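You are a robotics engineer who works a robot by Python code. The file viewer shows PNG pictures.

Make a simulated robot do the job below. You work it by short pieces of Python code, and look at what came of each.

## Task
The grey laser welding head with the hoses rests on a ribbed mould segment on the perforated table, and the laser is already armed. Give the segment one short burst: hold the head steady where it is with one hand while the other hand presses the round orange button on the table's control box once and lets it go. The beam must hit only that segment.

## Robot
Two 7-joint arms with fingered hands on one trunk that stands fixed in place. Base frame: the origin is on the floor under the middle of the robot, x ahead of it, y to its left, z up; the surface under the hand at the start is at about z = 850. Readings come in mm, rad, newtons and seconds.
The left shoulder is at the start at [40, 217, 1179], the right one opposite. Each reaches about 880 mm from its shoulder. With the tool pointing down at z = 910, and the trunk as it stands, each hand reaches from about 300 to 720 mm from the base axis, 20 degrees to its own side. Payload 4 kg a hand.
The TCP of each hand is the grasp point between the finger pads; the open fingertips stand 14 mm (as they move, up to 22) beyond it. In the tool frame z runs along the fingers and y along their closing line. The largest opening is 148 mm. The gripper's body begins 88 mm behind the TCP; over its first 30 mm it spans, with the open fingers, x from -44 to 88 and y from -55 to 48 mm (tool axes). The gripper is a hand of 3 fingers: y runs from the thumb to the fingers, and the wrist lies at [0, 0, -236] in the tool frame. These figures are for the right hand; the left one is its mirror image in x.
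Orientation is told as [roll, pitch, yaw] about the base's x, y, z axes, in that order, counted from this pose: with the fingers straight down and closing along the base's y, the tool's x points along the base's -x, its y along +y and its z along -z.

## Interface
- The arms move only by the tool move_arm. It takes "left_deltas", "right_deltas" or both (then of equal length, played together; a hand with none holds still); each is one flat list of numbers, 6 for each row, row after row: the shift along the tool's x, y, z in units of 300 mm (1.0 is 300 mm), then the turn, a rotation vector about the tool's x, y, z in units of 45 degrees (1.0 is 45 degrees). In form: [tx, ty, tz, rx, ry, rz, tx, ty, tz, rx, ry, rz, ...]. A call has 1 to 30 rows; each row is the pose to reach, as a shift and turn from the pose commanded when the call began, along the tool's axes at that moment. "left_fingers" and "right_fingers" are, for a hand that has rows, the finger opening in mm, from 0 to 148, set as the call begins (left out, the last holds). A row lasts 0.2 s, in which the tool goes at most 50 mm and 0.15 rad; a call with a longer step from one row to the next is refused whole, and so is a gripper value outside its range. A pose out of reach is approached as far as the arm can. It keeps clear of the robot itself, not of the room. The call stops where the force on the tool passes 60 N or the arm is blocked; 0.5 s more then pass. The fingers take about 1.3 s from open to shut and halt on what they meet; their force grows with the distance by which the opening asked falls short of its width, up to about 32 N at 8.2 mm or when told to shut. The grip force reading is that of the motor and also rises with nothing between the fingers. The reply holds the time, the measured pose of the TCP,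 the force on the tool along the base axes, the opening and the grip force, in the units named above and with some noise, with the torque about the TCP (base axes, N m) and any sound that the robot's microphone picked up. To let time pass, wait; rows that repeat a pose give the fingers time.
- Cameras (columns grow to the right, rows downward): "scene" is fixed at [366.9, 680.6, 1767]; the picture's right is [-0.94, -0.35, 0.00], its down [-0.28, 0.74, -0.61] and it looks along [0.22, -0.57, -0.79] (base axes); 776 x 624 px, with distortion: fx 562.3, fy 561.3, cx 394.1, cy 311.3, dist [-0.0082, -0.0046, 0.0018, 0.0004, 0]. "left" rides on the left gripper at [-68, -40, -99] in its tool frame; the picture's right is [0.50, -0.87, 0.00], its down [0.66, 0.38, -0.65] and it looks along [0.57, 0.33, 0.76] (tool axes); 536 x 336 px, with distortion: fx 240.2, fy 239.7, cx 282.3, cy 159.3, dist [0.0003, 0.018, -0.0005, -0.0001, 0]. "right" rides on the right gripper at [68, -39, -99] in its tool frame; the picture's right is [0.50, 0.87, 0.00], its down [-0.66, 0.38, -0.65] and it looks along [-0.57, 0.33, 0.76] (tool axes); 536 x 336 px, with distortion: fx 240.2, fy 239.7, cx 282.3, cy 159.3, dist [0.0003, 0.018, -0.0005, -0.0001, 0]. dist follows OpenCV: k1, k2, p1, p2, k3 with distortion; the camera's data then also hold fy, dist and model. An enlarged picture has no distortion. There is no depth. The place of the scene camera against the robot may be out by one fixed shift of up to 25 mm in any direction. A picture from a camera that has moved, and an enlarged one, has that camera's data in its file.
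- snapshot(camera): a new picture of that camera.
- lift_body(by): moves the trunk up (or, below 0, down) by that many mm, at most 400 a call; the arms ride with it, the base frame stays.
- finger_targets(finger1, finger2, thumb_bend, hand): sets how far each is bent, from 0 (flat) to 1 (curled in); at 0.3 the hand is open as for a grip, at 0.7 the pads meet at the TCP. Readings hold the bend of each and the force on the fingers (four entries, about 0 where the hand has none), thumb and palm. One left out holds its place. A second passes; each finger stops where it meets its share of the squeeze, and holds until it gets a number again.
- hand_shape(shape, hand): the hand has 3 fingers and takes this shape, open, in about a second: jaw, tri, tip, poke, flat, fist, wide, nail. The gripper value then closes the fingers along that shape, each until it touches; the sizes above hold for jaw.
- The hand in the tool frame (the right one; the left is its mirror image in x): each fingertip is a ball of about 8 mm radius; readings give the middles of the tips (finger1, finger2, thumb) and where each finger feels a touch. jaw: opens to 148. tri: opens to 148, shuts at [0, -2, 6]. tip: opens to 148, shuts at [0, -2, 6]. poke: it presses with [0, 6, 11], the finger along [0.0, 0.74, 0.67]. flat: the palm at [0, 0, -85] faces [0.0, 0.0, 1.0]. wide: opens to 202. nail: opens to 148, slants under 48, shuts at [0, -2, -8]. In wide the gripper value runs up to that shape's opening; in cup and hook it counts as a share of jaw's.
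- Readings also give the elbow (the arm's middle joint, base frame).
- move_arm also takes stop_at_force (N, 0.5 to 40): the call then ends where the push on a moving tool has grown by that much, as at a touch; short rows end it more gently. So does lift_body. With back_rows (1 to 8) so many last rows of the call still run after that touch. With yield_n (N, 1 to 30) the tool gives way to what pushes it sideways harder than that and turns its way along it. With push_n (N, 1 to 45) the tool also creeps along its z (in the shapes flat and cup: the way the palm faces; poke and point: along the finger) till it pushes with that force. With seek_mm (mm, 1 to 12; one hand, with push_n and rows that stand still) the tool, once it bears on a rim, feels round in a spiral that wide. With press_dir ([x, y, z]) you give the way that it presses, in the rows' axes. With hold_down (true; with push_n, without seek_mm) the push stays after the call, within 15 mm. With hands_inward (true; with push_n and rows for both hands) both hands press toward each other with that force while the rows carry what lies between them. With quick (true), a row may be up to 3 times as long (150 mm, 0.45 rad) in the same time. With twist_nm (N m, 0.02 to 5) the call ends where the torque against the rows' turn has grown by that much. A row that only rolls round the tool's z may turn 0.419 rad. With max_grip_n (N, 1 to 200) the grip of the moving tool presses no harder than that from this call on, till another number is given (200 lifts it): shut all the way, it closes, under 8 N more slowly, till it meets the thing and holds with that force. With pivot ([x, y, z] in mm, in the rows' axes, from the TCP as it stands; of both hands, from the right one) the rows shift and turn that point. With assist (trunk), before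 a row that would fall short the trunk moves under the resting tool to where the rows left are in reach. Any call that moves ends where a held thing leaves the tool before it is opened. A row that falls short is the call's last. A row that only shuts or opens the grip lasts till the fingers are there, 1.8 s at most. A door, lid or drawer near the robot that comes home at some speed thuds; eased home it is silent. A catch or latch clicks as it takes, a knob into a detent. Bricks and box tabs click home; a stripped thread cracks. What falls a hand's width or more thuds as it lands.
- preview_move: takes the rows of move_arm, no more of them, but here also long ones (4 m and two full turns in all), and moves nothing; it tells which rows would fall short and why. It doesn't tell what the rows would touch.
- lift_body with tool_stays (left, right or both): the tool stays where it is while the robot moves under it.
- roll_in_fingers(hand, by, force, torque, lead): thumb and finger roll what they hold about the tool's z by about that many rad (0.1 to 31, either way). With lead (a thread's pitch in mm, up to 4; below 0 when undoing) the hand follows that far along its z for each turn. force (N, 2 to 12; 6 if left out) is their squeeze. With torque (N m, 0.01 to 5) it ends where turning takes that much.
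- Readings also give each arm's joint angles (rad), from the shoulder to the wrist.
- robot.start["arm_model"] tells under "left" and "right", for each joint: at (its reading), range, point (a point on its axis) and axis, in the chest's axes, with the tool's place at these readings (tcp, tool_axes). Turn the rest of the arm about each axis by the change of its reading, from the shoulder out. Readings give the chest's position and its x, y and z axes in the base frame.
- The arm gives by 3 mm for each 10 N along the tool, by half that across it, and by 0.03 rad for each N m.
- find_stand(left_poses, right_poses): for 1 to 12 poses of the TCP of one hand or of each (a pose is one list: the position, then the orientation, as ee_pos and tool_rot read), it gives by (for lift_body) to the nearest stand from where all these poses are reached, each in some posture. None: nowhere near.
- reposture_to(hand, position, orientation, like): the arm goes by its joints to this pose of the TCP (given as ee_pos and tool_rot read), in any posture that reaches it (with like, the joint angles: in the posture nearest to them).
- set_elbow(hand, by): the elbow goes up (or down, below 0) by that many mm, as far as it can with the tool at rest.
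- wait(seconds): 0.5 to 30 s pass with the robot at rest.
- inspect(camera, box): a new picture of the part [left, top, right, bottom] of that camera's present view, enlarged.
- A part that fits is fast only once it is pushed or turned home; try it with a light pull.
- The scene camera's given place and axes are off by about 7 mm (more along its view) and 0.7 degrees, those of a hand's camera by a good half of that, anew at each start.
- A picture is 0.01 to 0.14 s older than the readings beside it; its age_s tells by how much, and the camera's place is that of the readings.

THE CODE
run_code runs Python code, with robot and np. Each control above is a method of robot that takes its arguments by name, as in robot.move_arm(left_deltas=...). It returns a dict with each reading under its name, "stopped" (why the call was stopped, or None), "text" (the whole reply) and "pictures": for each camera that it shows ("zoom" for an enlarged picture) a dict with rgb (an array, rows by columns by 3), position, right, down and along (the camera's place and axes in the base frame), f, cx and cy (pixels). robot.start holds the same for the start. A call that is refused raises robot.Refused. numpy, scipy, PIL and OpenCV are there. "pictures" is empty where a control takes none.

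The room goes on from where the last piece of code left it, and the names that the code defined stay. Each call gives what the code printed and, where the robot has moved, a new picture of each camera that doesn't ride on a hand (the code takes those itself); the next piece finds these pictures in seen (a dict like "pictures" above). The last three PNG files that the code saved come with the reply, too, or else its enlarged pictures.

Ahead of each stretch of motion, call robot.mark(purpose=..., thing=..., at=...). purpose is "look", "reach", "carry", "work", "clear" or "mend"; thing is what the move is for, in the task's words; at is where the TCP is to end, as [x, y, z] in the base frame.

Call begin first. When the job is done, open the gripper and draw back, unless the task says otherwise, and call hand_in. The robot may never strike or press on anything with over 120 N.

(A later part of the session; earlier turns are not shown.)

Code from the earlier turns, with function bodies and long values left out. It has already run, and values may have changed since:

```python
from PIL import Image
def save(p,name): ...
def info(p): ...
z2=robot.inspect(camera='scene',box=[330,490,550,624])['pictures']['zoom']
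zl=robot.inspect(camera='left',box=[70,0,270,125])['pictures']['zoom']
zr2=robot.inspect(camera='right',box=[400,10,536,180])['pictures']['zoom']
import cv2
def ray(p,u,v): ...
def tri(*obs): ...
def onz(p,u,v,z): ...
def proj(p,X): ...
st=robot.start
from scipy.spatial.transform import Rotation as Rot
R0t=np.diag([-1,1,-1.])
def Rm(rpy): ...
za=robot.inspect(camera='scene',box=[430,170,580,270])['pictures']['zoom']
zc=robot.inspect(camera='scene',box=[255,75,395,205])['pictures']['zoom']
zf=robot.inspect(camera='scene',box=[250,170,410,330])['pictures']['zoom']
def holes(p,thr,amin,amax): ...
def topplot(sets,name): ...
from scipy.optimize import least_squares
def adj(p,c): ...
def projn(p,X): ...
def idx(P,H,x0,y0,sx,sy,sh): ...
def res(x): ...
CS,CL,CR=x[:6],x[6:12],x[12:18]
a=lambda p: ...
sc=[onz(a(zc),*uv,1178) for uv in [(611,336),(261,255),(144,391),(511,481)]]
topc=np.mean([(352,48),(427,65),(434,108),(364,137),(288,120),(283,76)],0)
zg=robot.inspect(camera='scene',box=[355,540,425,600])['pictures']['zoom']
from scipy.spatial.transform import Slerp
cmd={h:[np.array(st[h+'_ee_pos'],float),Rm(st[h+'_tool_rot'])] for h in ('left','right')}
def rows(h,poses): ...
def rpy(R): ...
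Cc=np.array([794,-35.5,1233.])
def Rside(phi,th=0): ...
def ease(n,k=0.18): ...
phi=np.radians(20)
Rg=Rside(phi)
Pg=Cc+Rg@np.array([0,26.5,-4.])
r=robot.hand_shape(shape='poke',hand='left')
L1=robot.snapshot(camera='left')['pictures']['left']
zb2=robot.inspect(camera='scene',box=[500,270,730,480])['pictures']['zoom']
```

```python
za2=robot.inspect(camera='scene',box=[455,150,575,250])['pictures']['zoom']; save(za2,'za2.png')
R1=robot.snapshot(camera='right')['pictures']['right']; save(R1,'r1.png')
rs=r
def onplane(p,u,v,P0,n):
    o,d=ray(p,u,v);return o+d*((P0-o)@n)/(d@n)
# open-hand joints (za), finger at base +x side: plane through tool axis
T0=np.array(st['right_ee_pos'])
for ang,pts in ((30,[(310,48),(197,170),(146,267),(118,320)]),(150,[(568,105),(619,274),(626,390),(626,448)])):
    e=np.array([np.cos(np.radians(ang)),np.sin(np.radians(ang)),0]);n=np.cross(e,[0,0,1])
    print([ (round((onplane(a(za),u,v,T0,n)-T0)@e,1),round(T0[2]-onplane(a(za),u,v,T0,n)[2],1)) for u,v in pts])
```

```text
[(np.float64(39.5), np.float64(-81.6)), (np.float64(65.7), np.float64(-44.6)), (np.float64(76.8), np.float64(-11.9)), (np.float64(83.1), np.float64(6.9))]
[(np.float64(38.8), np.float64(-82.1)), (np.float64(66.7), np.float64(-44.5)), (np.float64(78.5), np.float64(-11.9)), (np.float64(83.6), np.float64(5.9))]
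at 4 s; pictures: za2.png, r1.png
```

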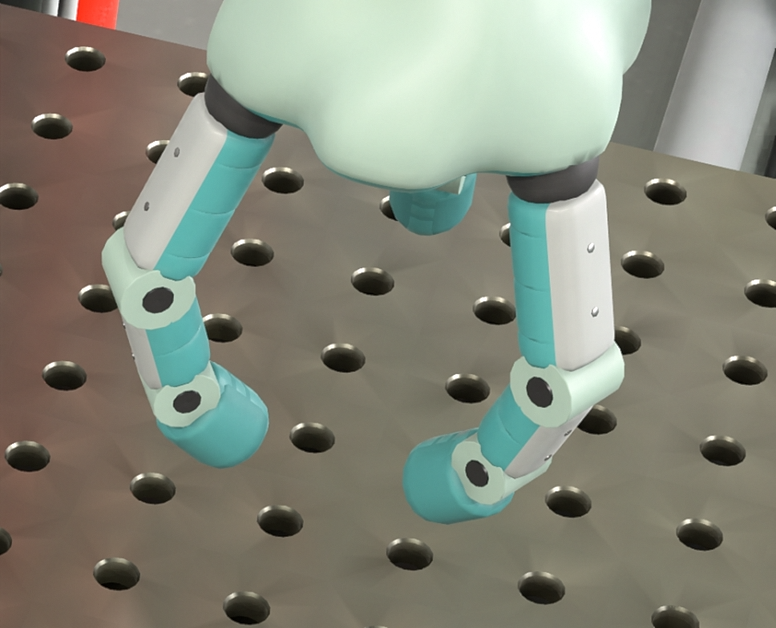

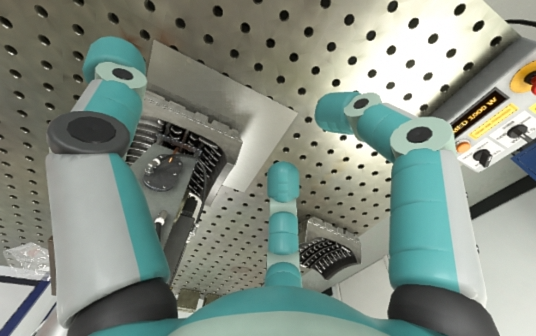

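```python
T0=np.array(rs['right_ee_pos'])
for ang,pts in ((30,[(243,108),(148,275),(178,385),(222,425)]),(150,[(552,183),(567,378),(502,465),(450,478)])):
    e=np.array([np.cos(np.radians(ang)),np.sin(np.radians(ang)),0]);n=np.cross(e,[0,0,1])
    print([ (round(float((onplane(a(za2),u,v,T0,n)-T0)@e),1),round(float(T0[2]-onplane(a(za2),u,v,T0,n)[2]),1)) for u,v in pts])
zh=robot.inspect(camera='right',box=[440,110,520,170])['pictures']['zoom']; save(zh,'zh.png')
print(za2['f'])
```

```text
[(39.6, -83.6), (55.4, -40.0), (44.1, -6.1), (31.6, 7.9)]
[(38.2, -82.1), (54.3, -39.1), (43.9, -6.3), (31.2, 6.8)]
3510.0
at 4 s; pictures: zh.png
```

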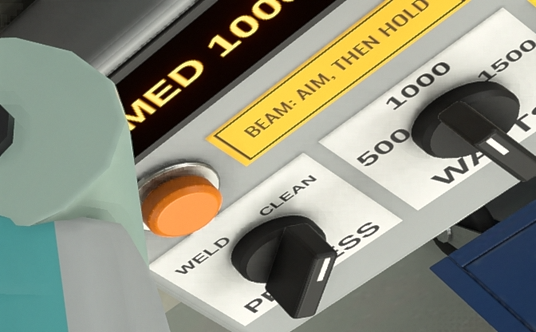

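```python
B,e=tri((a(zg),372,303),(adj(zh,CR),184,211));print('button',B,e)
print('knob top',tri((a(z2),187,529),(adj(zh,CR),325,270)))
Rg=Rside(np.radians(20),np.radians(10));Cc=np.array([794,-35.5,1236.])
Ppre=Cc+Rg@np.array([0,33,-115.])
p0,Ra=cmd['right']
rv=Rot.from_matrix(Ra.T@Rg).as_rotvec();print(rv,np.linalg.norm(rv),Ppre)
N=25;ss=ease(N,0.16)
pathR=[(p0+(Ppre-p0)*s,Ra@Rot.from_rotvec(rv*s).as_matrix()) for s in ss]
print(np.diff(ss).max()*np.linalg.norm(rv))
q0,La=cmd['left'];Lg=R0t.copy()
tipL=np.array([0.5,4.3,4.9])
Lhover=B+np.array([0,0,8+45])-Lg@tipL
sl=Slerp([0,1],Rot.from_matrix([La,Lg]))
def bez(a_,b_,c_,s): return (1-s)**2*a_+2*s*(1-s)*b_+s*s*c_
mid=np.array([Lhover[0]-20,Lhover[1]-20,1130])
pathL=[(bez(q0,mid,Lhover,s),sl(min(s,1)).as_matrix()) for s in ss]
print(Lhover)
r=robot.preview_move(right_deltas=rows('right',pathR),left_deltas=rows('left',pathL));print(r['text'])
```

```text
button [464.3 500.2 910.4] [0.2, 0.2]
knob top (array([451.7, 551.6, 928.4]), [0.4, 0.4])
[-1.838  0.324  2.186] 2.8737703771529786 [ 698.864 -105.245 1255.97 ]
0.13684620843585626
[464.8 495.9 968.3]
every row is in reach
left fingertips at the last pose, as now bent (base frame): [[480.0, 501.0, 1000.0], [450.0, 502.0, 1001.0], [465.0, 497.0, 965.0]]
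right fingertips at the last pose, as now bent (base frame): [[712.0, -116.0, 1281.0], [704.0, -119.0, 1232.0], [675.0, -27.0, 1256.0]]
at 4 s; pictures: scene
```

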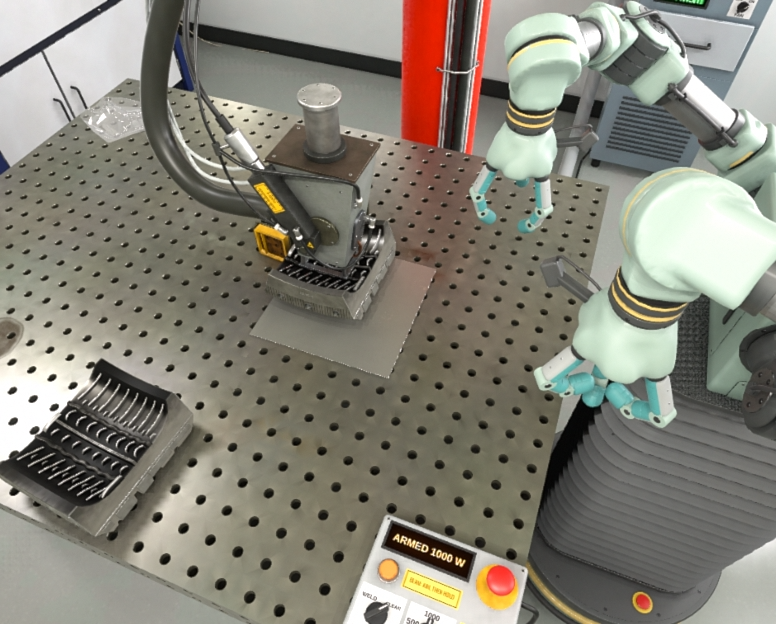

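```python
pts=np.array([[0,-90,14],[0,-75,-44],[61,30,-40],[-61,30,-40],[25,13,14],[-25,13,14],[88,-55,-99],[-44,0,-88]])
mn=1e9
for p,R in pathR:
    for X in p+pts@R.T:
        d=np.linalg.norm(np.maximum(0,[690-X[0],max(-95-X[1],X[1]-25),X[2]-1177]));mn=min(mn,d)
print('clearance',mn)
assert mn>15
def go(right=None,left=None,**kw):
    if right is not None: kw['right_deltas']=rows('right',right)
    if left is not None: kw['left_deltas']=rows('left',left)
    r=robot.move_arm(**kw)
    for h,pa in (('right',right),('left',left)):
        if pa is not None:
            cmd[h]=[np.array(pa[-1][0],float),pa[-1][1]] if not r['stopped'] else [np.array(r[h+'_ee_pos'],float),Rm(r[h+'_tool_rot'])]
    return r
robot.mark(purpose='reach',thing='laser welding head',at=Pg.round(0).tolist())
r=go(right=pathR,left=pathL);print(r['text']);r2=r
print(Rm(r['right_tool_rot']),Rg)
R2=robot.snapshot(camera='right')['pictures']['right']; 
L2=robot.snapshot(camera='left')['pictures']['left']; 
def big(p,name,k=2): Image.fromarray(np.asarray(p['rgb']).astype(np.uint8)).resize((p['rgb'].shape[1]*k,p['rgb'].shape[0]*k),Image.LANCZOS).save(name)
big(R2,'r2.png');big(L2,'l2.png')
```

```text
clearance 50.17390591609586
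clock: 11.1
left_ee_pos: [464.9, 494.1, 970.6]
left_tool_rot: [-0.002, -0.004, -0.002]
left_ft_force: [0.3, -0.8, 1.1]
left_ft_torque: [0.01, -0.01, -0.01]
left_grip_width: 0.1
left_gripper_force: 0.0
left_shape: poke
left_bend: [0.78, 0.78, 0.9]
left_finger forces: [0.1, 0.1, 0.0, 0.0, 0.0, 0.0]
left_fingertips: [[-16.4, 8.8, -32.1], [15.8, 9.6, -32.8], [-0.3, -0.5, 6.1]]
left_joint angles: [-0.749, 2.142, 0.358, 1.564, -1.494, 1.335, -1.744]
left_elbow: [201.4, 520.3, 1314.8]
right_ee_pos: [696.7, -106.6, 1256.8]
right_tool_rot: [0.01, 1.401, -2.779]
right_ft_force: [-0.6, 0.1, 0.8]
right_ft_torque: [0.01, 0.03, -0.01]
right_grip_width: 84.2
right_gripper_force: 0.0
right_shape: fingers
right_bend: [0.59, 0.59, 0.32]
right_finger forces: [0.1, 0.0, 0.1, 0.1, 0.0, 0.0]
right_fingertips: [[24.5, 13.8, 6.3], [-23.9, 14.5, 6.2], [0.6, -82.1, 6.4]]
right_joint angles: [1.773, 0.688, -1.477, 1.81, 0.86, -1.007, 3.019]
right_elbow: [334.1, -425.0, 1243.6]
left joints allow a turn about the tool's z of: [1.222, -5.061]
right joints allow a turn about the tool's z of: [1.222, -6.283]
trunk travel left (down, up): [-350.0, 156.0]
chest position: [5.2, 1.4, 1181.1]
chest axes: [[1.0, 0.0, -0.0043], [0.0, 1.0, -0.001], [0.0043, 0.001, 1.0]]
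[[ 0.158  0.345  0.925]
 [ 0.06  -0.938  0.34 ]
 [ 0.986  0.002 -0.169]] [[ 0.163  0.342  0.925]
 [ 0.059 -0.94   0.337]
 [ 0.985  0.    -0.174]]
at 11 s; pictures: scene, r2.png, l2.png
```

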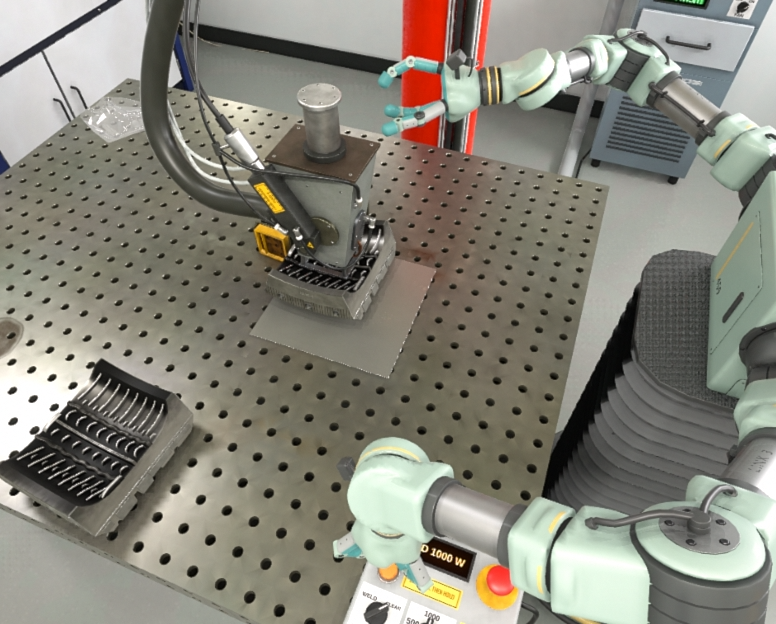

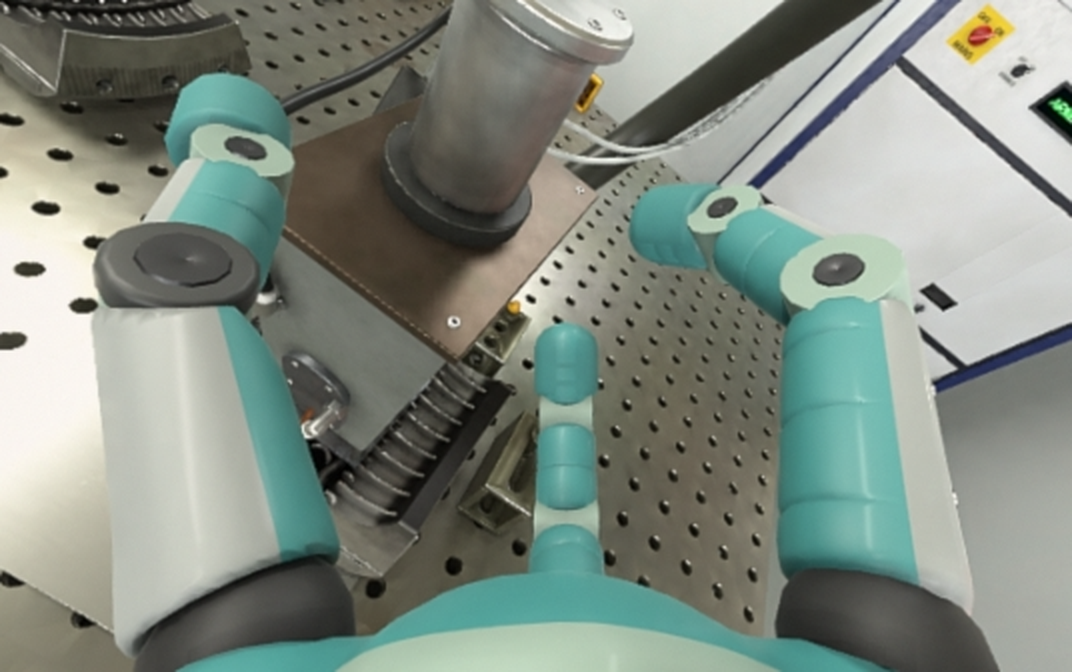

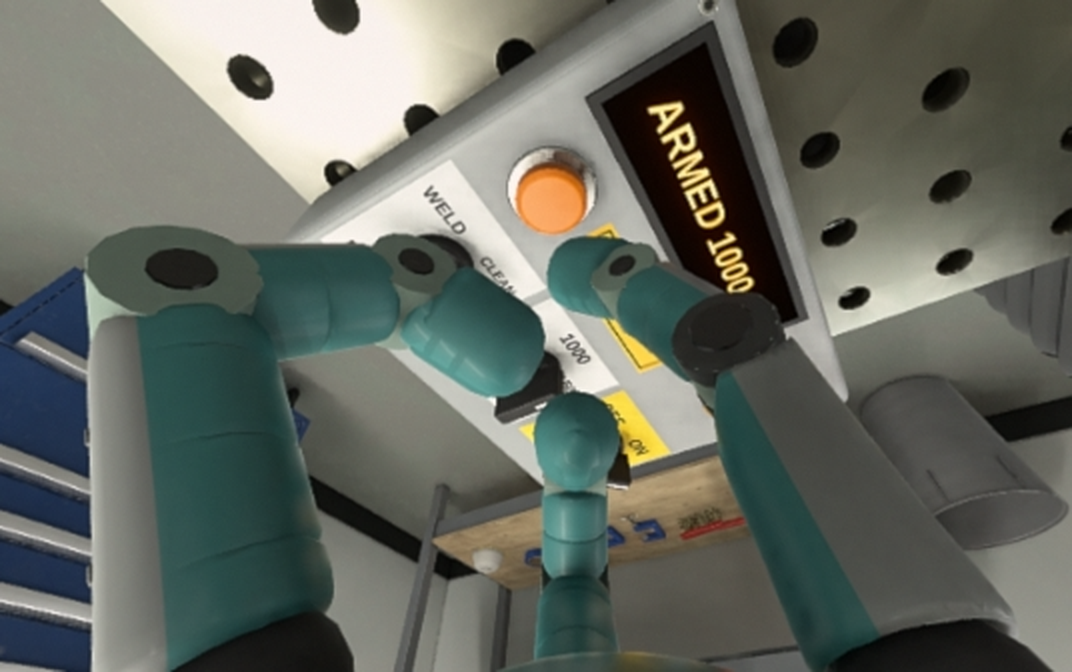

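```python
def adjh(p,h,r):
    C=CR if h=='right' else CL
    M=Rm(r[h+'_tool_rot'])@Rm(st[h+'_tool_rot']).T
    return adj(p,np.r_[M@C[:3],M@C[3:]])
def circ(c,rad,z): 
    t=np.linspace(0,2*np.pi,60);return np.c_[c[0]+rad*np.cos(t),c[1]+rad*np.sin(t),np.full(60,z)]
def overlay(p,q,curves,name,k=2):
    im=cv2.resize(np.asarray(p['rgb']).astype(np.uint8),None,fx=k,fy=k,interpolation=cv2.INTER_CUBIC)
    for X in curves:
        uv=(projn(q,X)+0.5)*k-0.5
        cv2.polylines(im,[uv.round().astype(np.int32)],False,(255,0,255),1)
    Image.fromarray(im).save(name)
plate=np.array([[709.6,-92,1177],[878.4,-92,1177],[878.4,22.2,1177],[709.6,22.2,1177],[709.6,-92,1177]])
model=[plate,circ(Cc,38,1177),circ(Cc,38,1191),circ(Cc,28,1191),circ(Cc,28,1274),circ(Cc,35.5,1274),circ(Cc,35.5,1284)]
zi=robot.inspect(camera='right',box=[120,0,340,195])['pictures']['zoom']
overlay(zi,adjh(zi,'right',r2),model,'o1.png',3)
overlay(zc,a(zc),model,'o2.png',1)
zj=robot.inspect(camera='left',box=[220,50,360,170])['pictures']['zoom']
tipnow=np.array(r2['left_ee_pos'])+Rm(r2['left_tool_rot'])@np.array(r2['left_fingertips'][2])
overlay(zj,adjh(zj,'left',r2),[circ(B,13,B[2]),circ(B,16.5,901),circ(tipnow,8,tipnow[2])],'o3.png',2)
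print(tipnow)
```

```text
[465.223 493.587 964.502]
at 11 s; pictures: o1.png, o2.png, o3.png
```

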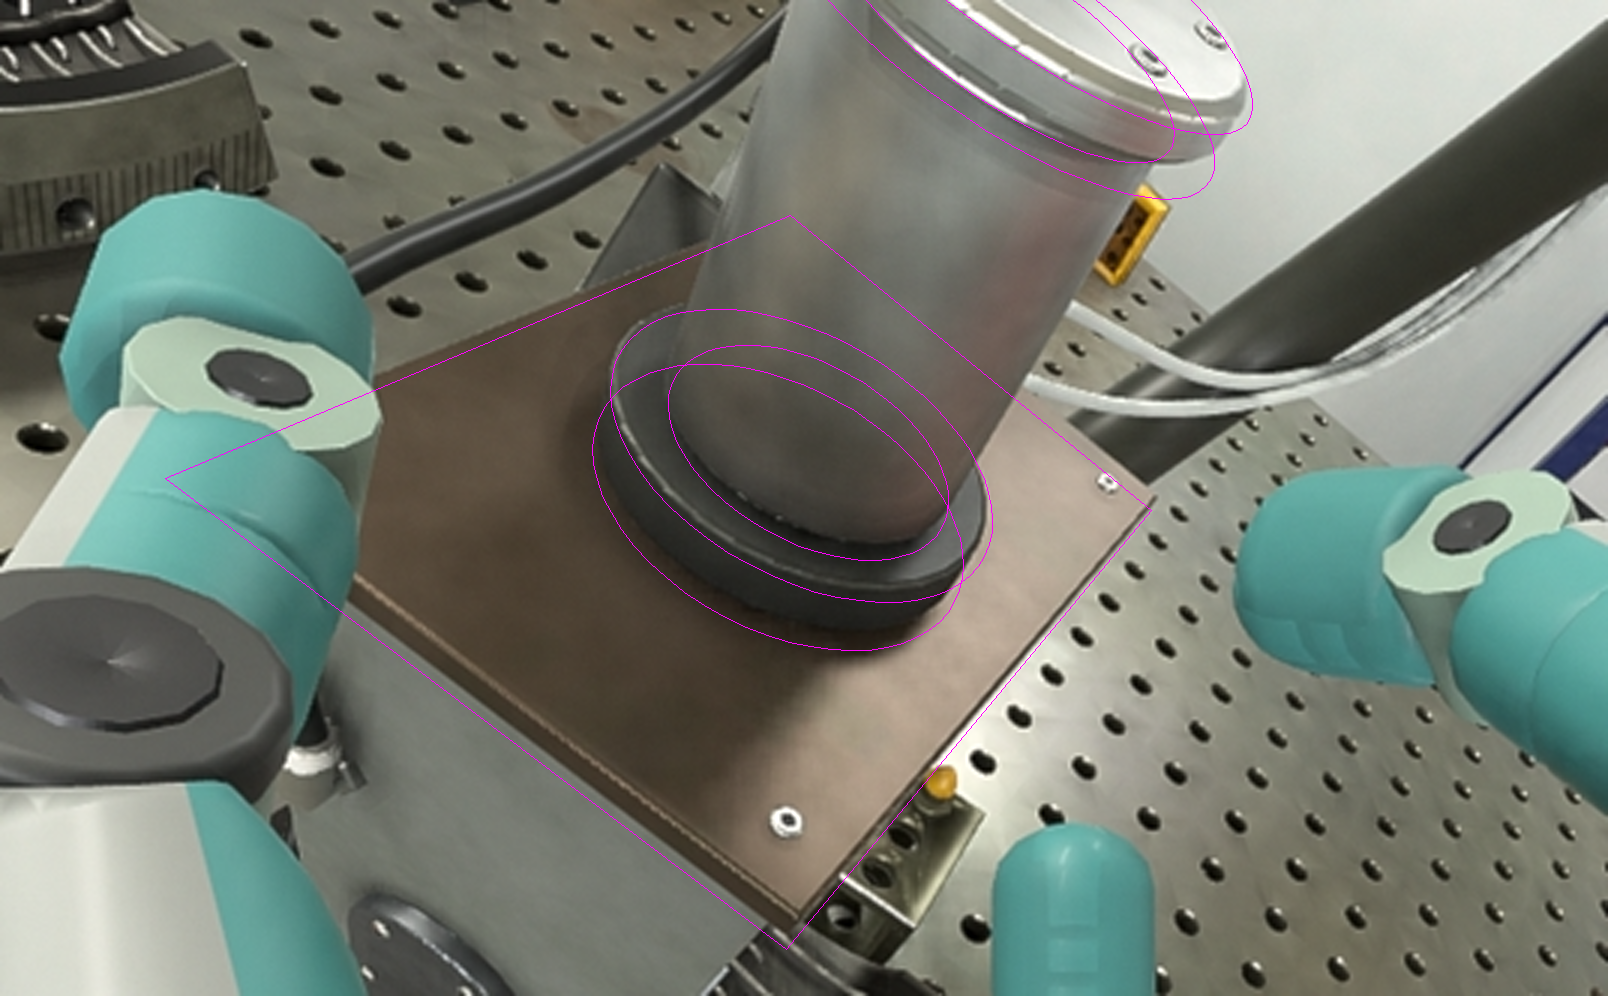

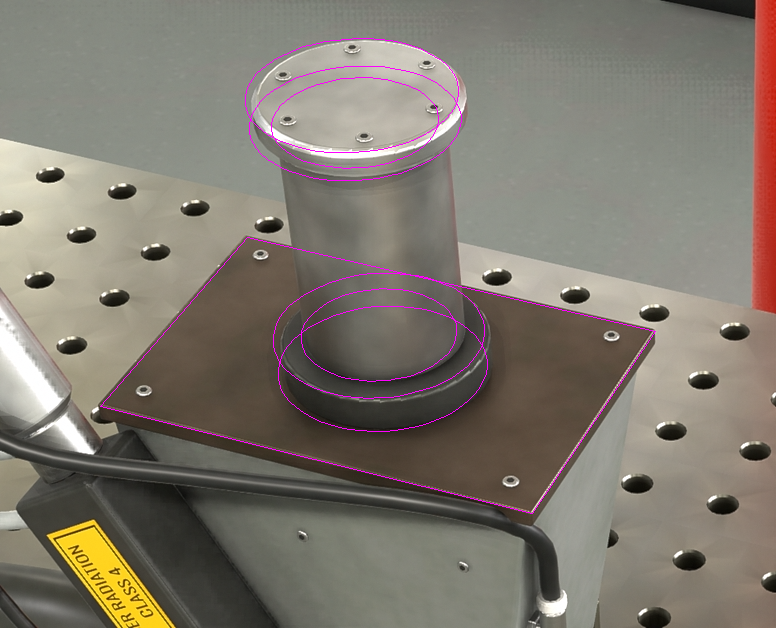

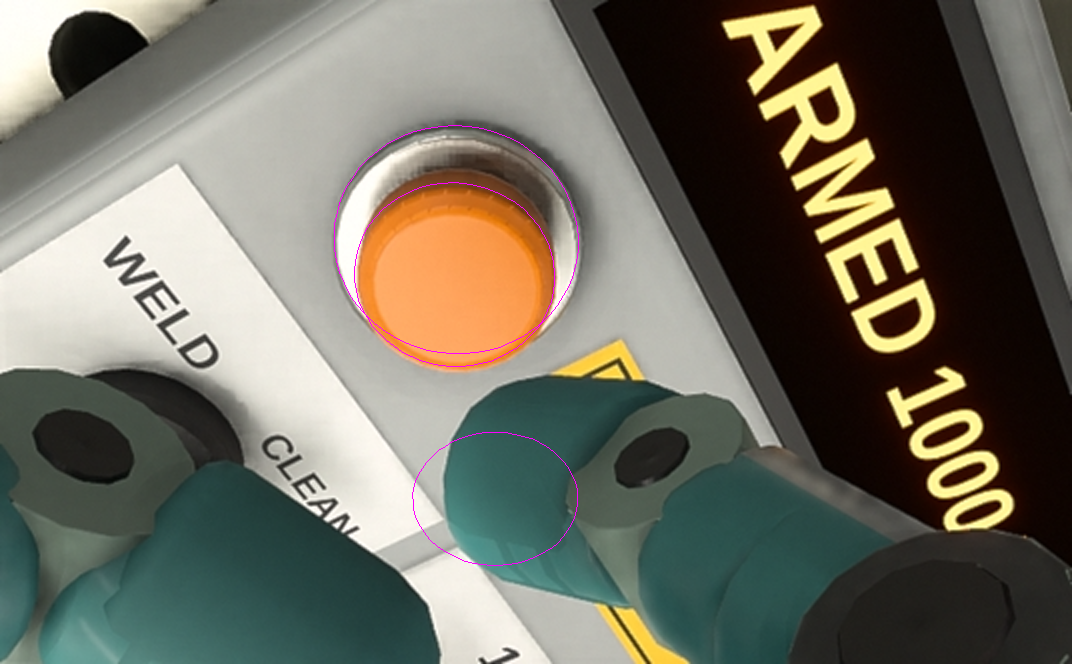

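```python
qi=adjh(zi,'right',r2)
u3=lambda u,v:((u+0.5)/3-0.5,(v+0.5)/3-0.5)
for nm,s_,h_ in [('NR',(655,330),(800,915)),('FR',(247,237),(1155,497)),('sNR',(611,336),(787,820)),('sFR',(261,255),(1107,483)),('t1',(427,65),(1148,60)),('t2',(352,48),(1210,35))]:
    print(nm,tri((a(zc),*s_),(qi,*u3(*h_))))
# cylinder from its silhouette lines in the hand view and in the scene view
def plane(p,uv1,uv2):
    o,d1=ray(p,*uv1);_,d2=ray(p,*uv2);n=np.cross(d1,d2);return o,n/np.linalg.norm(n)
pl=[plane(qi,u3(790,0),u3(668,380)),plane(qi,u3(1150,165),u3(945,515)),plane(a(zc),(283,170),(301,335)),plane(a(zc),(450,155),(465,320))]
def f(x): return [abs((np.array([x[0],x[1],1235])-o)@n)-x[2] for o,n in pl]
s=least_squares(f,[794,-35,28]);print(s.x,s.fun)
s=least_squares(lambda x:f([x[0],x[1],28])[:2],[794,-35]);print(s.x,s.fun)
```

```text
NR (array([ 710.9,  -90.2, 1180.2]), [2.5, 2.5])
FR (array([ 877.6,  -90.3, 1179.4]), [1.4, 1.4])
sNR (array([ 723.3,  -78.9, 1181.5]), [2.1, 2.1])
sFR (array([ 865.8,  -79.4, 1181. ]), [1.3, 1.3])
t1 (array([ 776.9,  -58.1, 1287. ]), [1.1, 1.1])
t2 (array([ 804.7,  -58.1, 1287. ]), [0.7, 0.7])
[791.332 -35.145  28.287] [-0.475 -0.476  0.41   0.542]
[792.605 -34.714] [ 0. -0.]
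at 11 s; pictures: none, as the robot has not moved
```

```python
Cc=np.array([792.2,-34.7,1239.])
for h in ('left','right'): cmd[h]=[np.array(r2[h+'_ee_pos'],float),Rm(r2[h+'_tool_rot'])]
def tcp_for(y,z): return Cc-Rg@np.array([0,y,z])
Pg=tcp_for(-26,4);Pm=tcp_for(-33,32)
p0,Ra=cmd['right'];sl=Slerp([0,1],Rot.from_matrix([Ra,Rg]))
pa1=[(p0+(Pm-p0)*s,sl(min(s,1)).as_matrix()) for s in ease(5,0.3)]
pa2=[(tcp_for(y,z),Rg) for y,z in [(-32.5,26),(-31.5,20),(-30,14),(-28,9),(-26.5,5.5),(-26,4)]]
pv=robot.preview_move(right_deltas=rows('right',pa1+pa2));print(pv['text'],Pg)
assert 'every row is in reach' in pv['text']
robot.mark(purpose='reach',thing='laser welding head',at=Pg.round(0).tolist())
r=go(right=pa1,max_grip_n=12);print(r['stopped'],r['right_ee_pos'],Pm,r['right_ft_force'],r['right_finger forces'])
err=np.array(r['right_ee_pos'])-Pm
if not r['stopped'] and np.linalg.norm(err)<3:
    r=go(right=pa2,stop_at_force=3);print(r['text'])
r3=r
R3=robot.snapshot(camera='right')['pictures']['right'];big(R3,'r3.png')
zk=robot.inspect(camera='scene',box=[270,55,430,185])['pictures']['zoom']; save(zk,'zk.png')
```

```text
every row is in reach
right fingertips at the last pose, as now bent (base frame): [[813.0, -70.0, 1262.0], [804.0, -73.0, 1215.0], [776.0, 18.0, 1239.0]] [ 797.391  -60.479 1239.695]
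None [772.5, -79.2, 1245.7] [ 773.873  -76.488 1244.557] [-0.3, 0.1, -0.8] [0.0, 0.2, 0.1, 0.0, 0.0, 0.1]
at 13 s; pictures: scene, r3.png, zk.png
```

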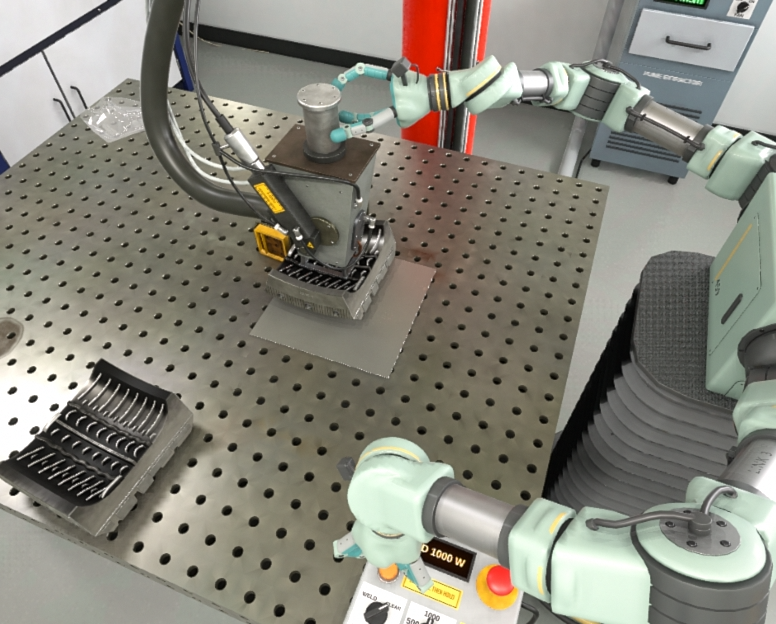

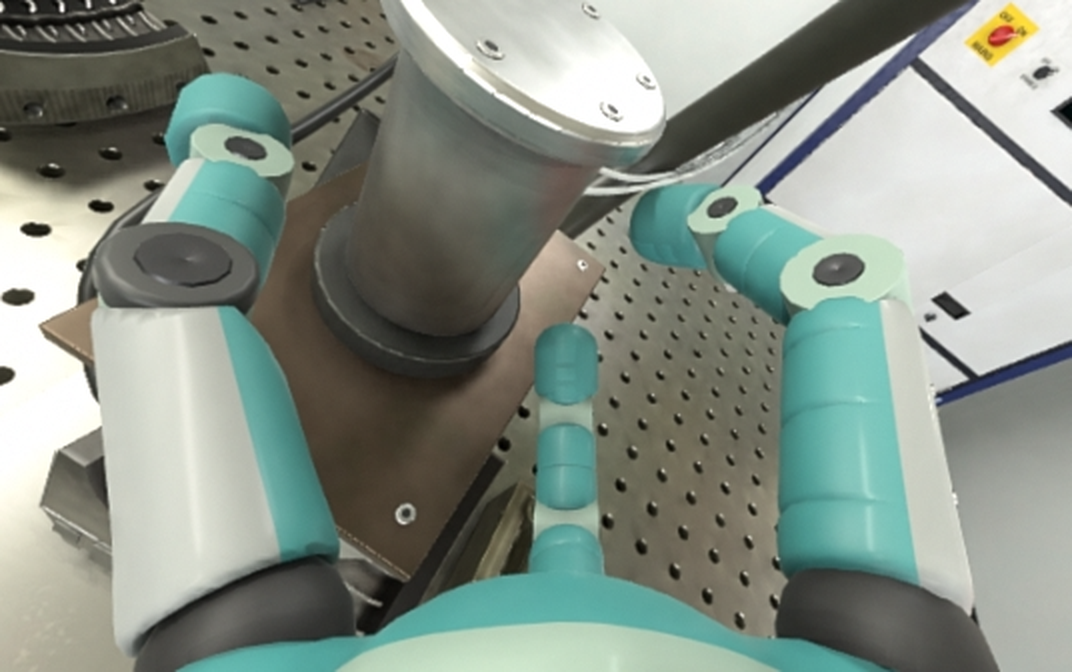

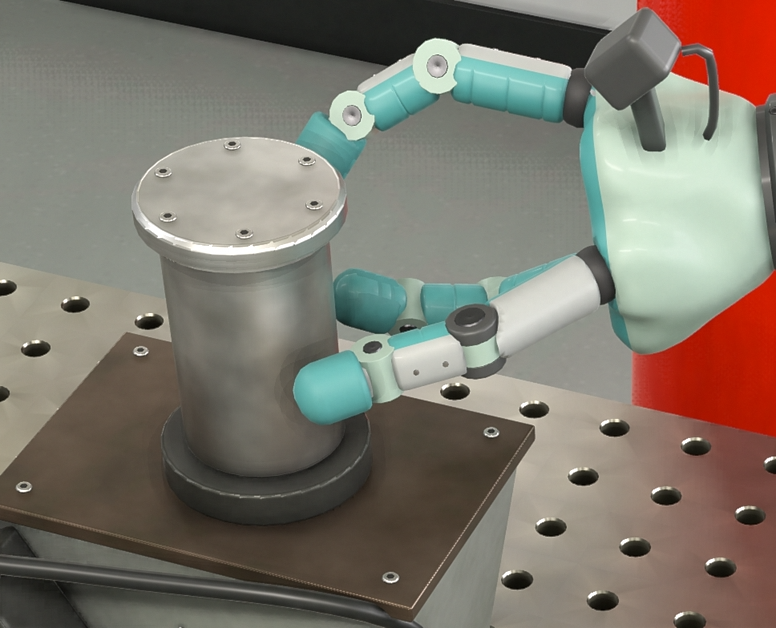

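```python
print(r3['text'])
plate=np.array([[710,-91,1180],[877.6,-91,1180],[877.6,23,1180],[710,23,1180],[710,-91,1180]])
model=[plate,circ(Cc,37.5,1180),circ(Cc,37.5,1194),circ(Cc,28,1194),circ(Cc,28,1278),circ(Cc,35.5,1278),circ(Cc,35.5,1286)]
zi3=robot.inspect(camera='right',box=[70,0,400,260])['pictures']['zoom']
q3=adjh(zi3,'right',r3)
Rn=Rm(r3['right_tool_rot']);Pn=np.array(r3['right_ee_pos'])
tips=[Pn+Rn@np.array(t) for t in r3['right_fingertips']]
def ball(q,X,rad=8):
    d=X-q['position'];d/=np.linalg.norm(d);e1=np.cross(d,[0,0,1]);e1/=np.linalg.norm(e1);e2=np.cross(d,e1);t=np.linspace(0,2*np.pi,40)[:,None]
    return X+rad*(np.cos(t)*e1+np.sin(t)*e2)
overlay(zi3,q3,model+[ball(q3,t) for t in tips],'o1.png',3)
overlay(zk,a(zk),model+[ball(a(zk),t) for t in tips],'o2.png',1)
print(Rn.T@(Cc-Pn))
```

```text
clock: 12.7
left_ee_pos: [464.7, 494.0, 970.7]
left_tool_rot: [-0.002, -0.002, -0.002]
left_ft_force: [-0.3, -0.6, 0.2]
left_ft_torque: [-0.01, 0.03, -0.02]
left_grip_width: 0.1
left_gripper_force: 0.1
left_shape: poke
left_bend: [0.78, 0.78, 0.9]
left_finger forces: [0.1, 0.1, 0.0, 0.0, 0.0, 0.0]
left_fingertips: [[-16.4, 8.8, -32.1], [15.8, 9.6, -32.8], [-0.3, -0.5, 6.1]]
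left_joint angles: [-0.738, 2.143, 0.354, 1.566, -1.494, 1.342, -1.745]
left_elbow: [199.8, 517.1, 1314.0]
right_ee_pos: [772.5, -79.2, 1245.7]
right_tool_rot: [0.011, 1.391, -2.783]
right_ft_force: [-0.3, 0.1, -0.8]
right_ft_torque: [0.01, -0.01, -0.02]
right_grip_width: 84.2
right_gripper_force: 0.2
right_shape: fingers
right_bend: [0.59, 0.59, 0.32]
right_finger forces: [0.0, 0.2, 0.1, 0.0, 0.0, 0.1]
right_fingertips: [[24.5, 13.8, 6.3], [-23.9, 14.5, 6.2], [0.6, -82.1, 6.4]]
right_joint angles: [1.632, 0.483, -1.306, 1.447, 0.866, -0.908, 2.73]
right_elbow: [375.5, -362.8, 1207.1]
right joints allow a turn about the tool's z of: [1.396, -6.283]
trunk travel left (down, up): [-350.0, 156.0]
chest position: [6.5, 1.1, 1176.8]
chest axes: [[1.0, 0.0, -0.0046], [0.0, 1.0, -0.0012], [0.0046, 0.0012, 1.0]]
[ -0.5   -35.135  34.329]
at 13 s; pictures: o1.png, o2.png
```

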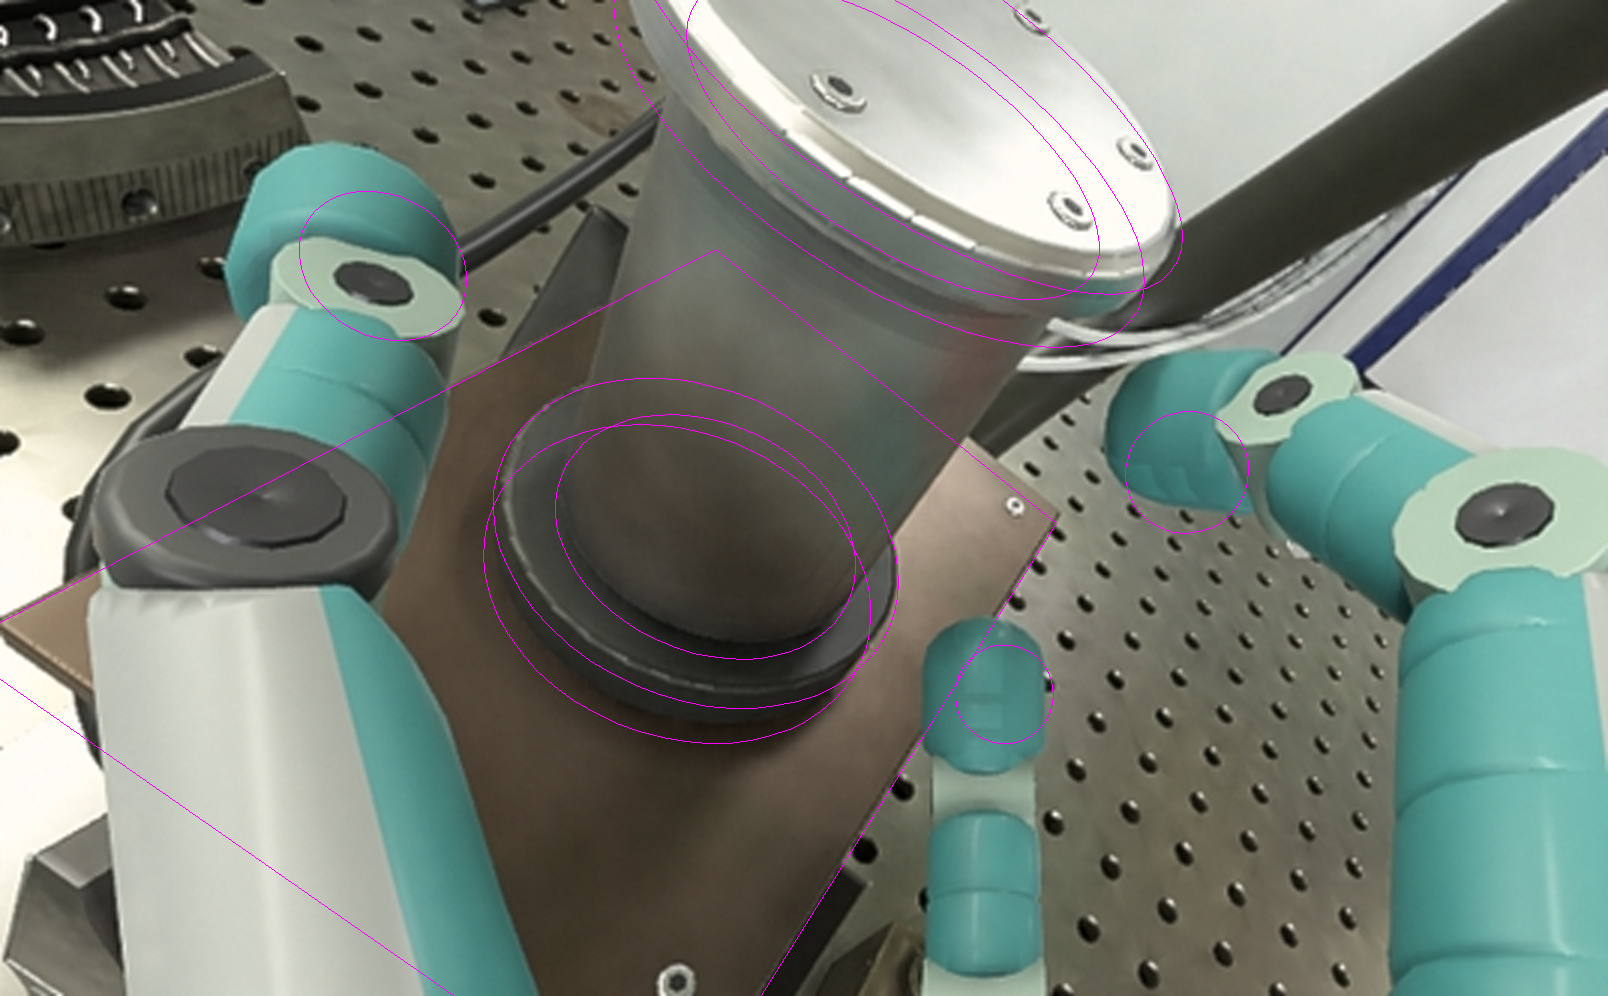

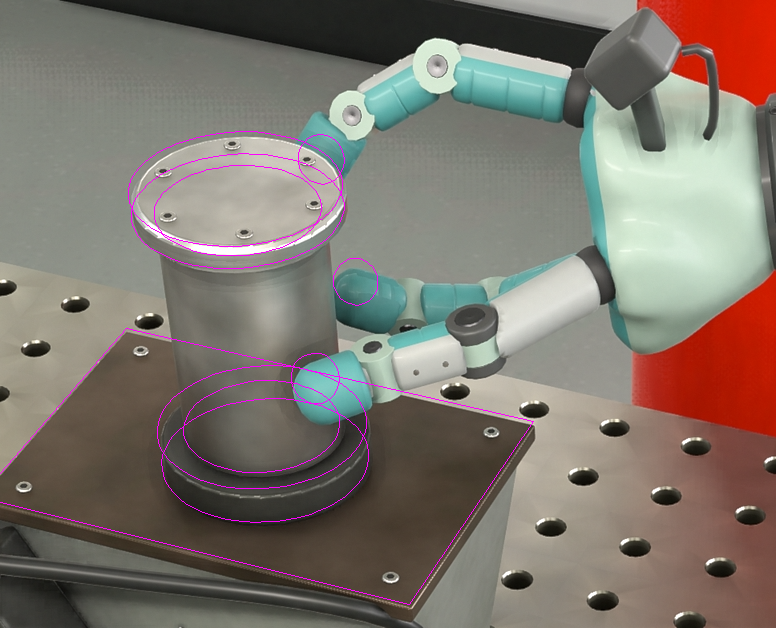

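```python
cmd['right']=[Pn.copy(),Rn.copy()]
Rg=Rn.copy()
Pg=tcp_for(-26.5,4)
pa2=[(tcp_for(y,z),Rg) for y,z in [(-34,29),(-32.5,23),(-31,17),(-29.5,12),(-28,7.5),(-26.5,4)]]
robot.mark(purpose='reach',thing='laser welding head',at=Pg.round(0).tolist())
r=go(right=pa2,stop_at_force=3);print(r['text']);r4=r
Rn=Rm(r['right_tool_rot']);Pn=np.array(r['right_ee_pos']);print(Rn.T@(Cc-Pn))
R4=robot.snapshot(camera='right')['pictures']['right'];big(R4,'r4.png')
zk=robot.inspect(camera='scene',box=[270,55,430,185])['pictures']['zoom']; save(zk,'zk.png')
```

```text
clock: 14.5
left_ee_pos: [465.0, 494.3, 970.5]
left_tool_rot: [-0.002, -0.002, -0.002]
left_ft_force: [0.7, 0.4, -0.4]
left_ft_torque: [0.02, -0.02, 0.02]
left_grip_width: 0.1
left_gripper_force: 0.0
left_shape: poke
left_bend: [0.78, 0.78, 0.9]
left_finger forces: [0.0, 0.1, 0.0, 0.1, 0.1, 0.0]
left_fingertips: [[-16.4, 8.8, -32.1], [15.8, 9.6, -32.8], [-0.3, -0.5, 6.1]]
left_joint angles: [-0.74, 2.143, 0.354, 1.566, -1.494, 1.342, -1.745]
left_elbow: [199.8, 517.1, 1314.0]
right_ee_pos: [799.8, -59.1, 1239.7]
right_tool_rot: [0.015, 1.393, -2.778]
right_ft_force: [0.3, 0.7, 0.1]
right_ft_torque: [-0.01, 0.01, -0.03]
right_grip_width: 84.2
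right_gripper_force: 0.1
right_shape: fingers
right_bend: [0.59, 0.59, 0.32]
right_finger forces: [0.0, 0.0, 0.0, 0.0, 0.0, 0.0]
right_fingertips: [[24.5, 13.8, 6.3], [-23.9, 14.5, 6.2], [0.6, -82.1, 6.4]]
right_joint angles: [1.627, 0.396, -1.307, 1.299, 0.852, -0.838, 2.667]
right_elbow: [386.9, -330.3, 1205.2]
right joints allow a turn about the tool's z of: [1.571, -6.283]
trunk travel left (down, up): [-350.0, 156.0]
chest position: [6.7, 1.4, 1176.8]
chest axes: [[1.0, 0.0, -0.0048], [0.0, 1.0, -0.0015], [0.0048, 0.0015, 1.0]]
[ -0.411 -25.53    1.291]
at 15 s; pictures: scene, r4.png, zk.png
```

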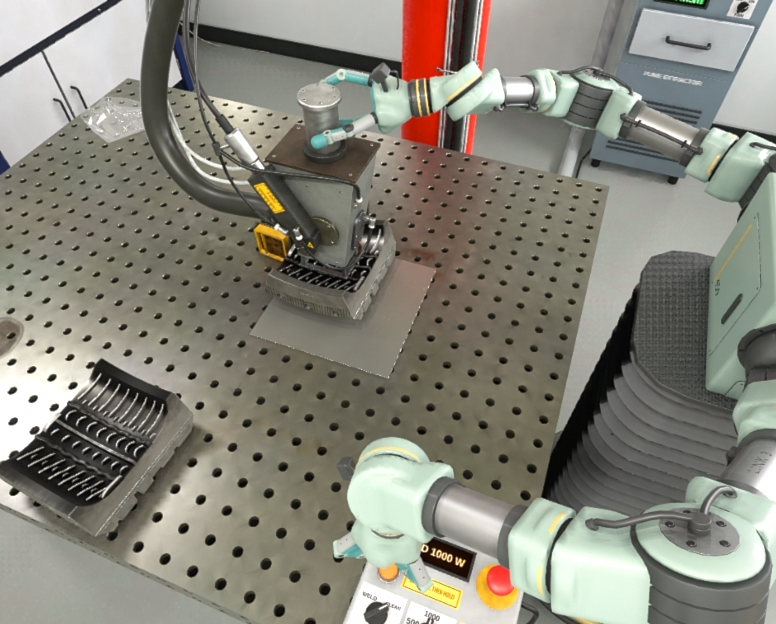

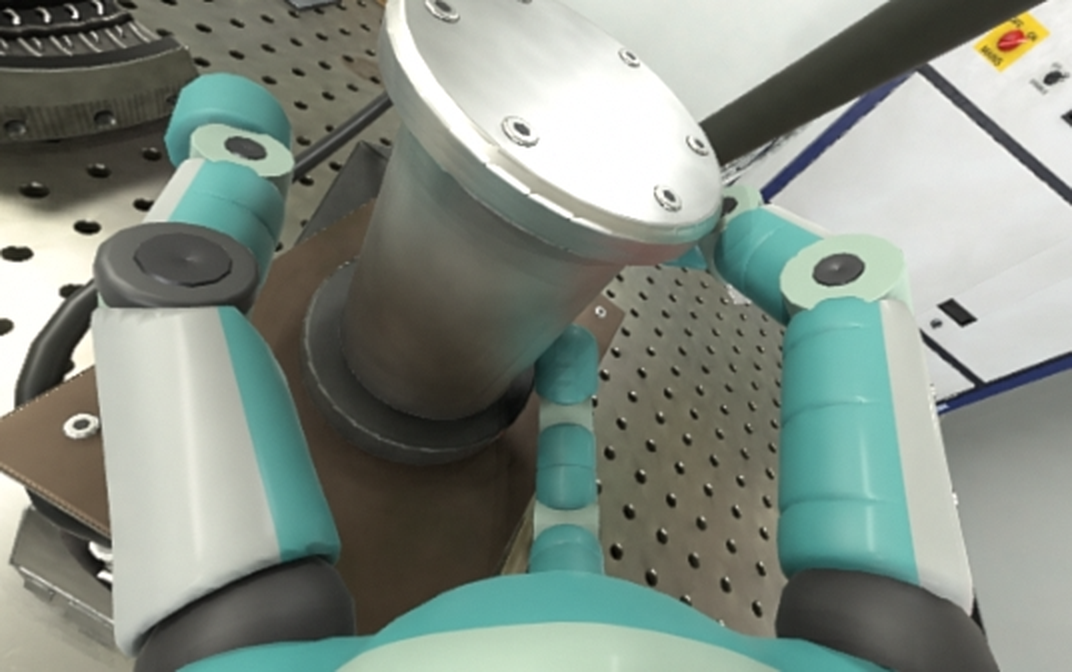

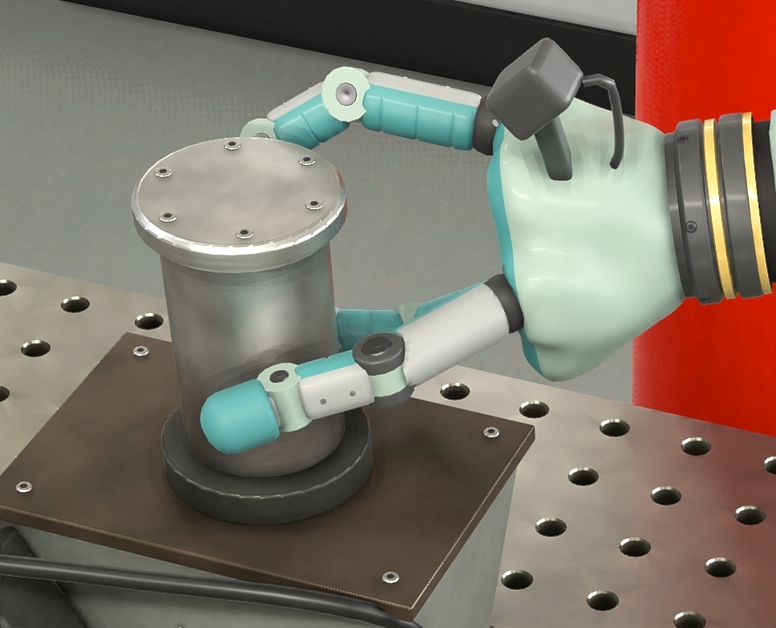

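```python
robot.mark(purpose='work',thing='laser welding head',at=Pn.round(0).tolist())
r=robot.finger_targets(finger1=0.68,finger2=0.68,thumb_bend=0.46,hand='right');print(r['text']);r5=r
R5=robot.snapshot(camera='right')['pictures']['right'];big(R5,'r5.png')
zk5=robot.inspect(camera='scene',box=[270,55,430,185])['pictures']['zoom']; save(zk5,'zk.png')
zf5=robot.inspect(camera='scene',box=[250,170,410,330])['pictures']['zoom']; save(zf5,'zf5.png')
def shift(p,q,u,v,w=22):
    A=cv2.cvtColor(np.asarray(p['rgb']).astype(np.uint8),cv2.COLOR_RGB2GRAY);Bq=cv2.cvtColor(np.asarray(q['rgb']).astype(np.uint8),cv2.COLOR_RGB2GRAY)
    m=cv2.matchTemplate(Bq[v-w-30:v+w+30,u-w-30:u+w+30],A[v-w:v+w,u-w:u+w],cv2.TM_CCOEFF_NORMED);_,mx,_,l=cv2.minMaxLoc(m);return (l[0]-30,l[1]-30,round(mx,2))
print('top',shift(zk,zk5,165,200),'plate',shift(zk,zk5,491,432),'foot',shift(zf,zf5,447,400),'segment',shift(zf,zf5,303,537))
```

```text
clock: 16.0
left_ee_pos: [465.1, 494.0, 970.5]
left_tool_rot: [-0.002, -0.002, -0.002]
left_ft_force: [0.0, -0.1, 0.1]
left_mean force: [0.01, 0.2, -0.11]
left_ft_torque: [-0.01, -0.03, -0.02]
left_grip_width: 0.1
left_gripper_force: 0.0
left_shape: poke
left_bend: [0.78, 0.78, 0.9]
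left_finger forces: [0.0, 0.0, 0.0, 0.0, 0.0, 0.0]
left_fingertips: [[-16.4, 8.8, -32.1], [15.8, 9.6, -32.8], [-0.3, -0.5, 6.1]]
left_joint angles: [-0.74, 2.142, 0.354, 1.566, -1.494, 1.342, -1.747]
left_elbow: [199.7, 519.2, 1310.2]
right_ee_pos: [799.3, -59.8, 1238.8]
right_tool_rot: [0.011, 1.392, -2.782]
right_ft_force: [1.6, -1.9, 0.4]
right_mean force: [0.46, -0.89, 0.17]
right_ft_torque: [-0.06, -0.01, -0.06]
right_grip_width: 55.9
right_gripper_force: 3.5
right_shape: fingers
right_bend: [0.65, 0.63, 0.45]
right_finger forces: [2.6, 1.3, 0.0, 0.0, 2.5, 0.0]
right_fingertips: [[12.8, 8.2, 7.1], [-17.5, 9.3, 9.2], [-0.8, -61.4, 6.8]]
right_touch: [[13.3, 1.5, 6.8], [-16.9, 1.8, 8.7], [0.4, -54.7, 3.6]]
right_joint angles: [1.627, 0.394, -1.307, 1.299, 0.85, -0.84, 2.667]
right_elbow: [387.6, -329.5, 1204.2]
trunk travel left (down, up): [-350.0, 156.0]
chest position: [7.0, 0.8, 1176.8]
chest axes: [[1.0, -0.0001, -0.005], [0.0001, 1.0, -0.0011], [0.005, 0.0011, 1.0]]
top (-3, 5, 0.95) plate (0, 1, 0.99) foot (4, 0, 0.86) segment (0, 0, 0.97)
at 18 s; pictures: scene, r5.png, zk.png, zf5.png
```

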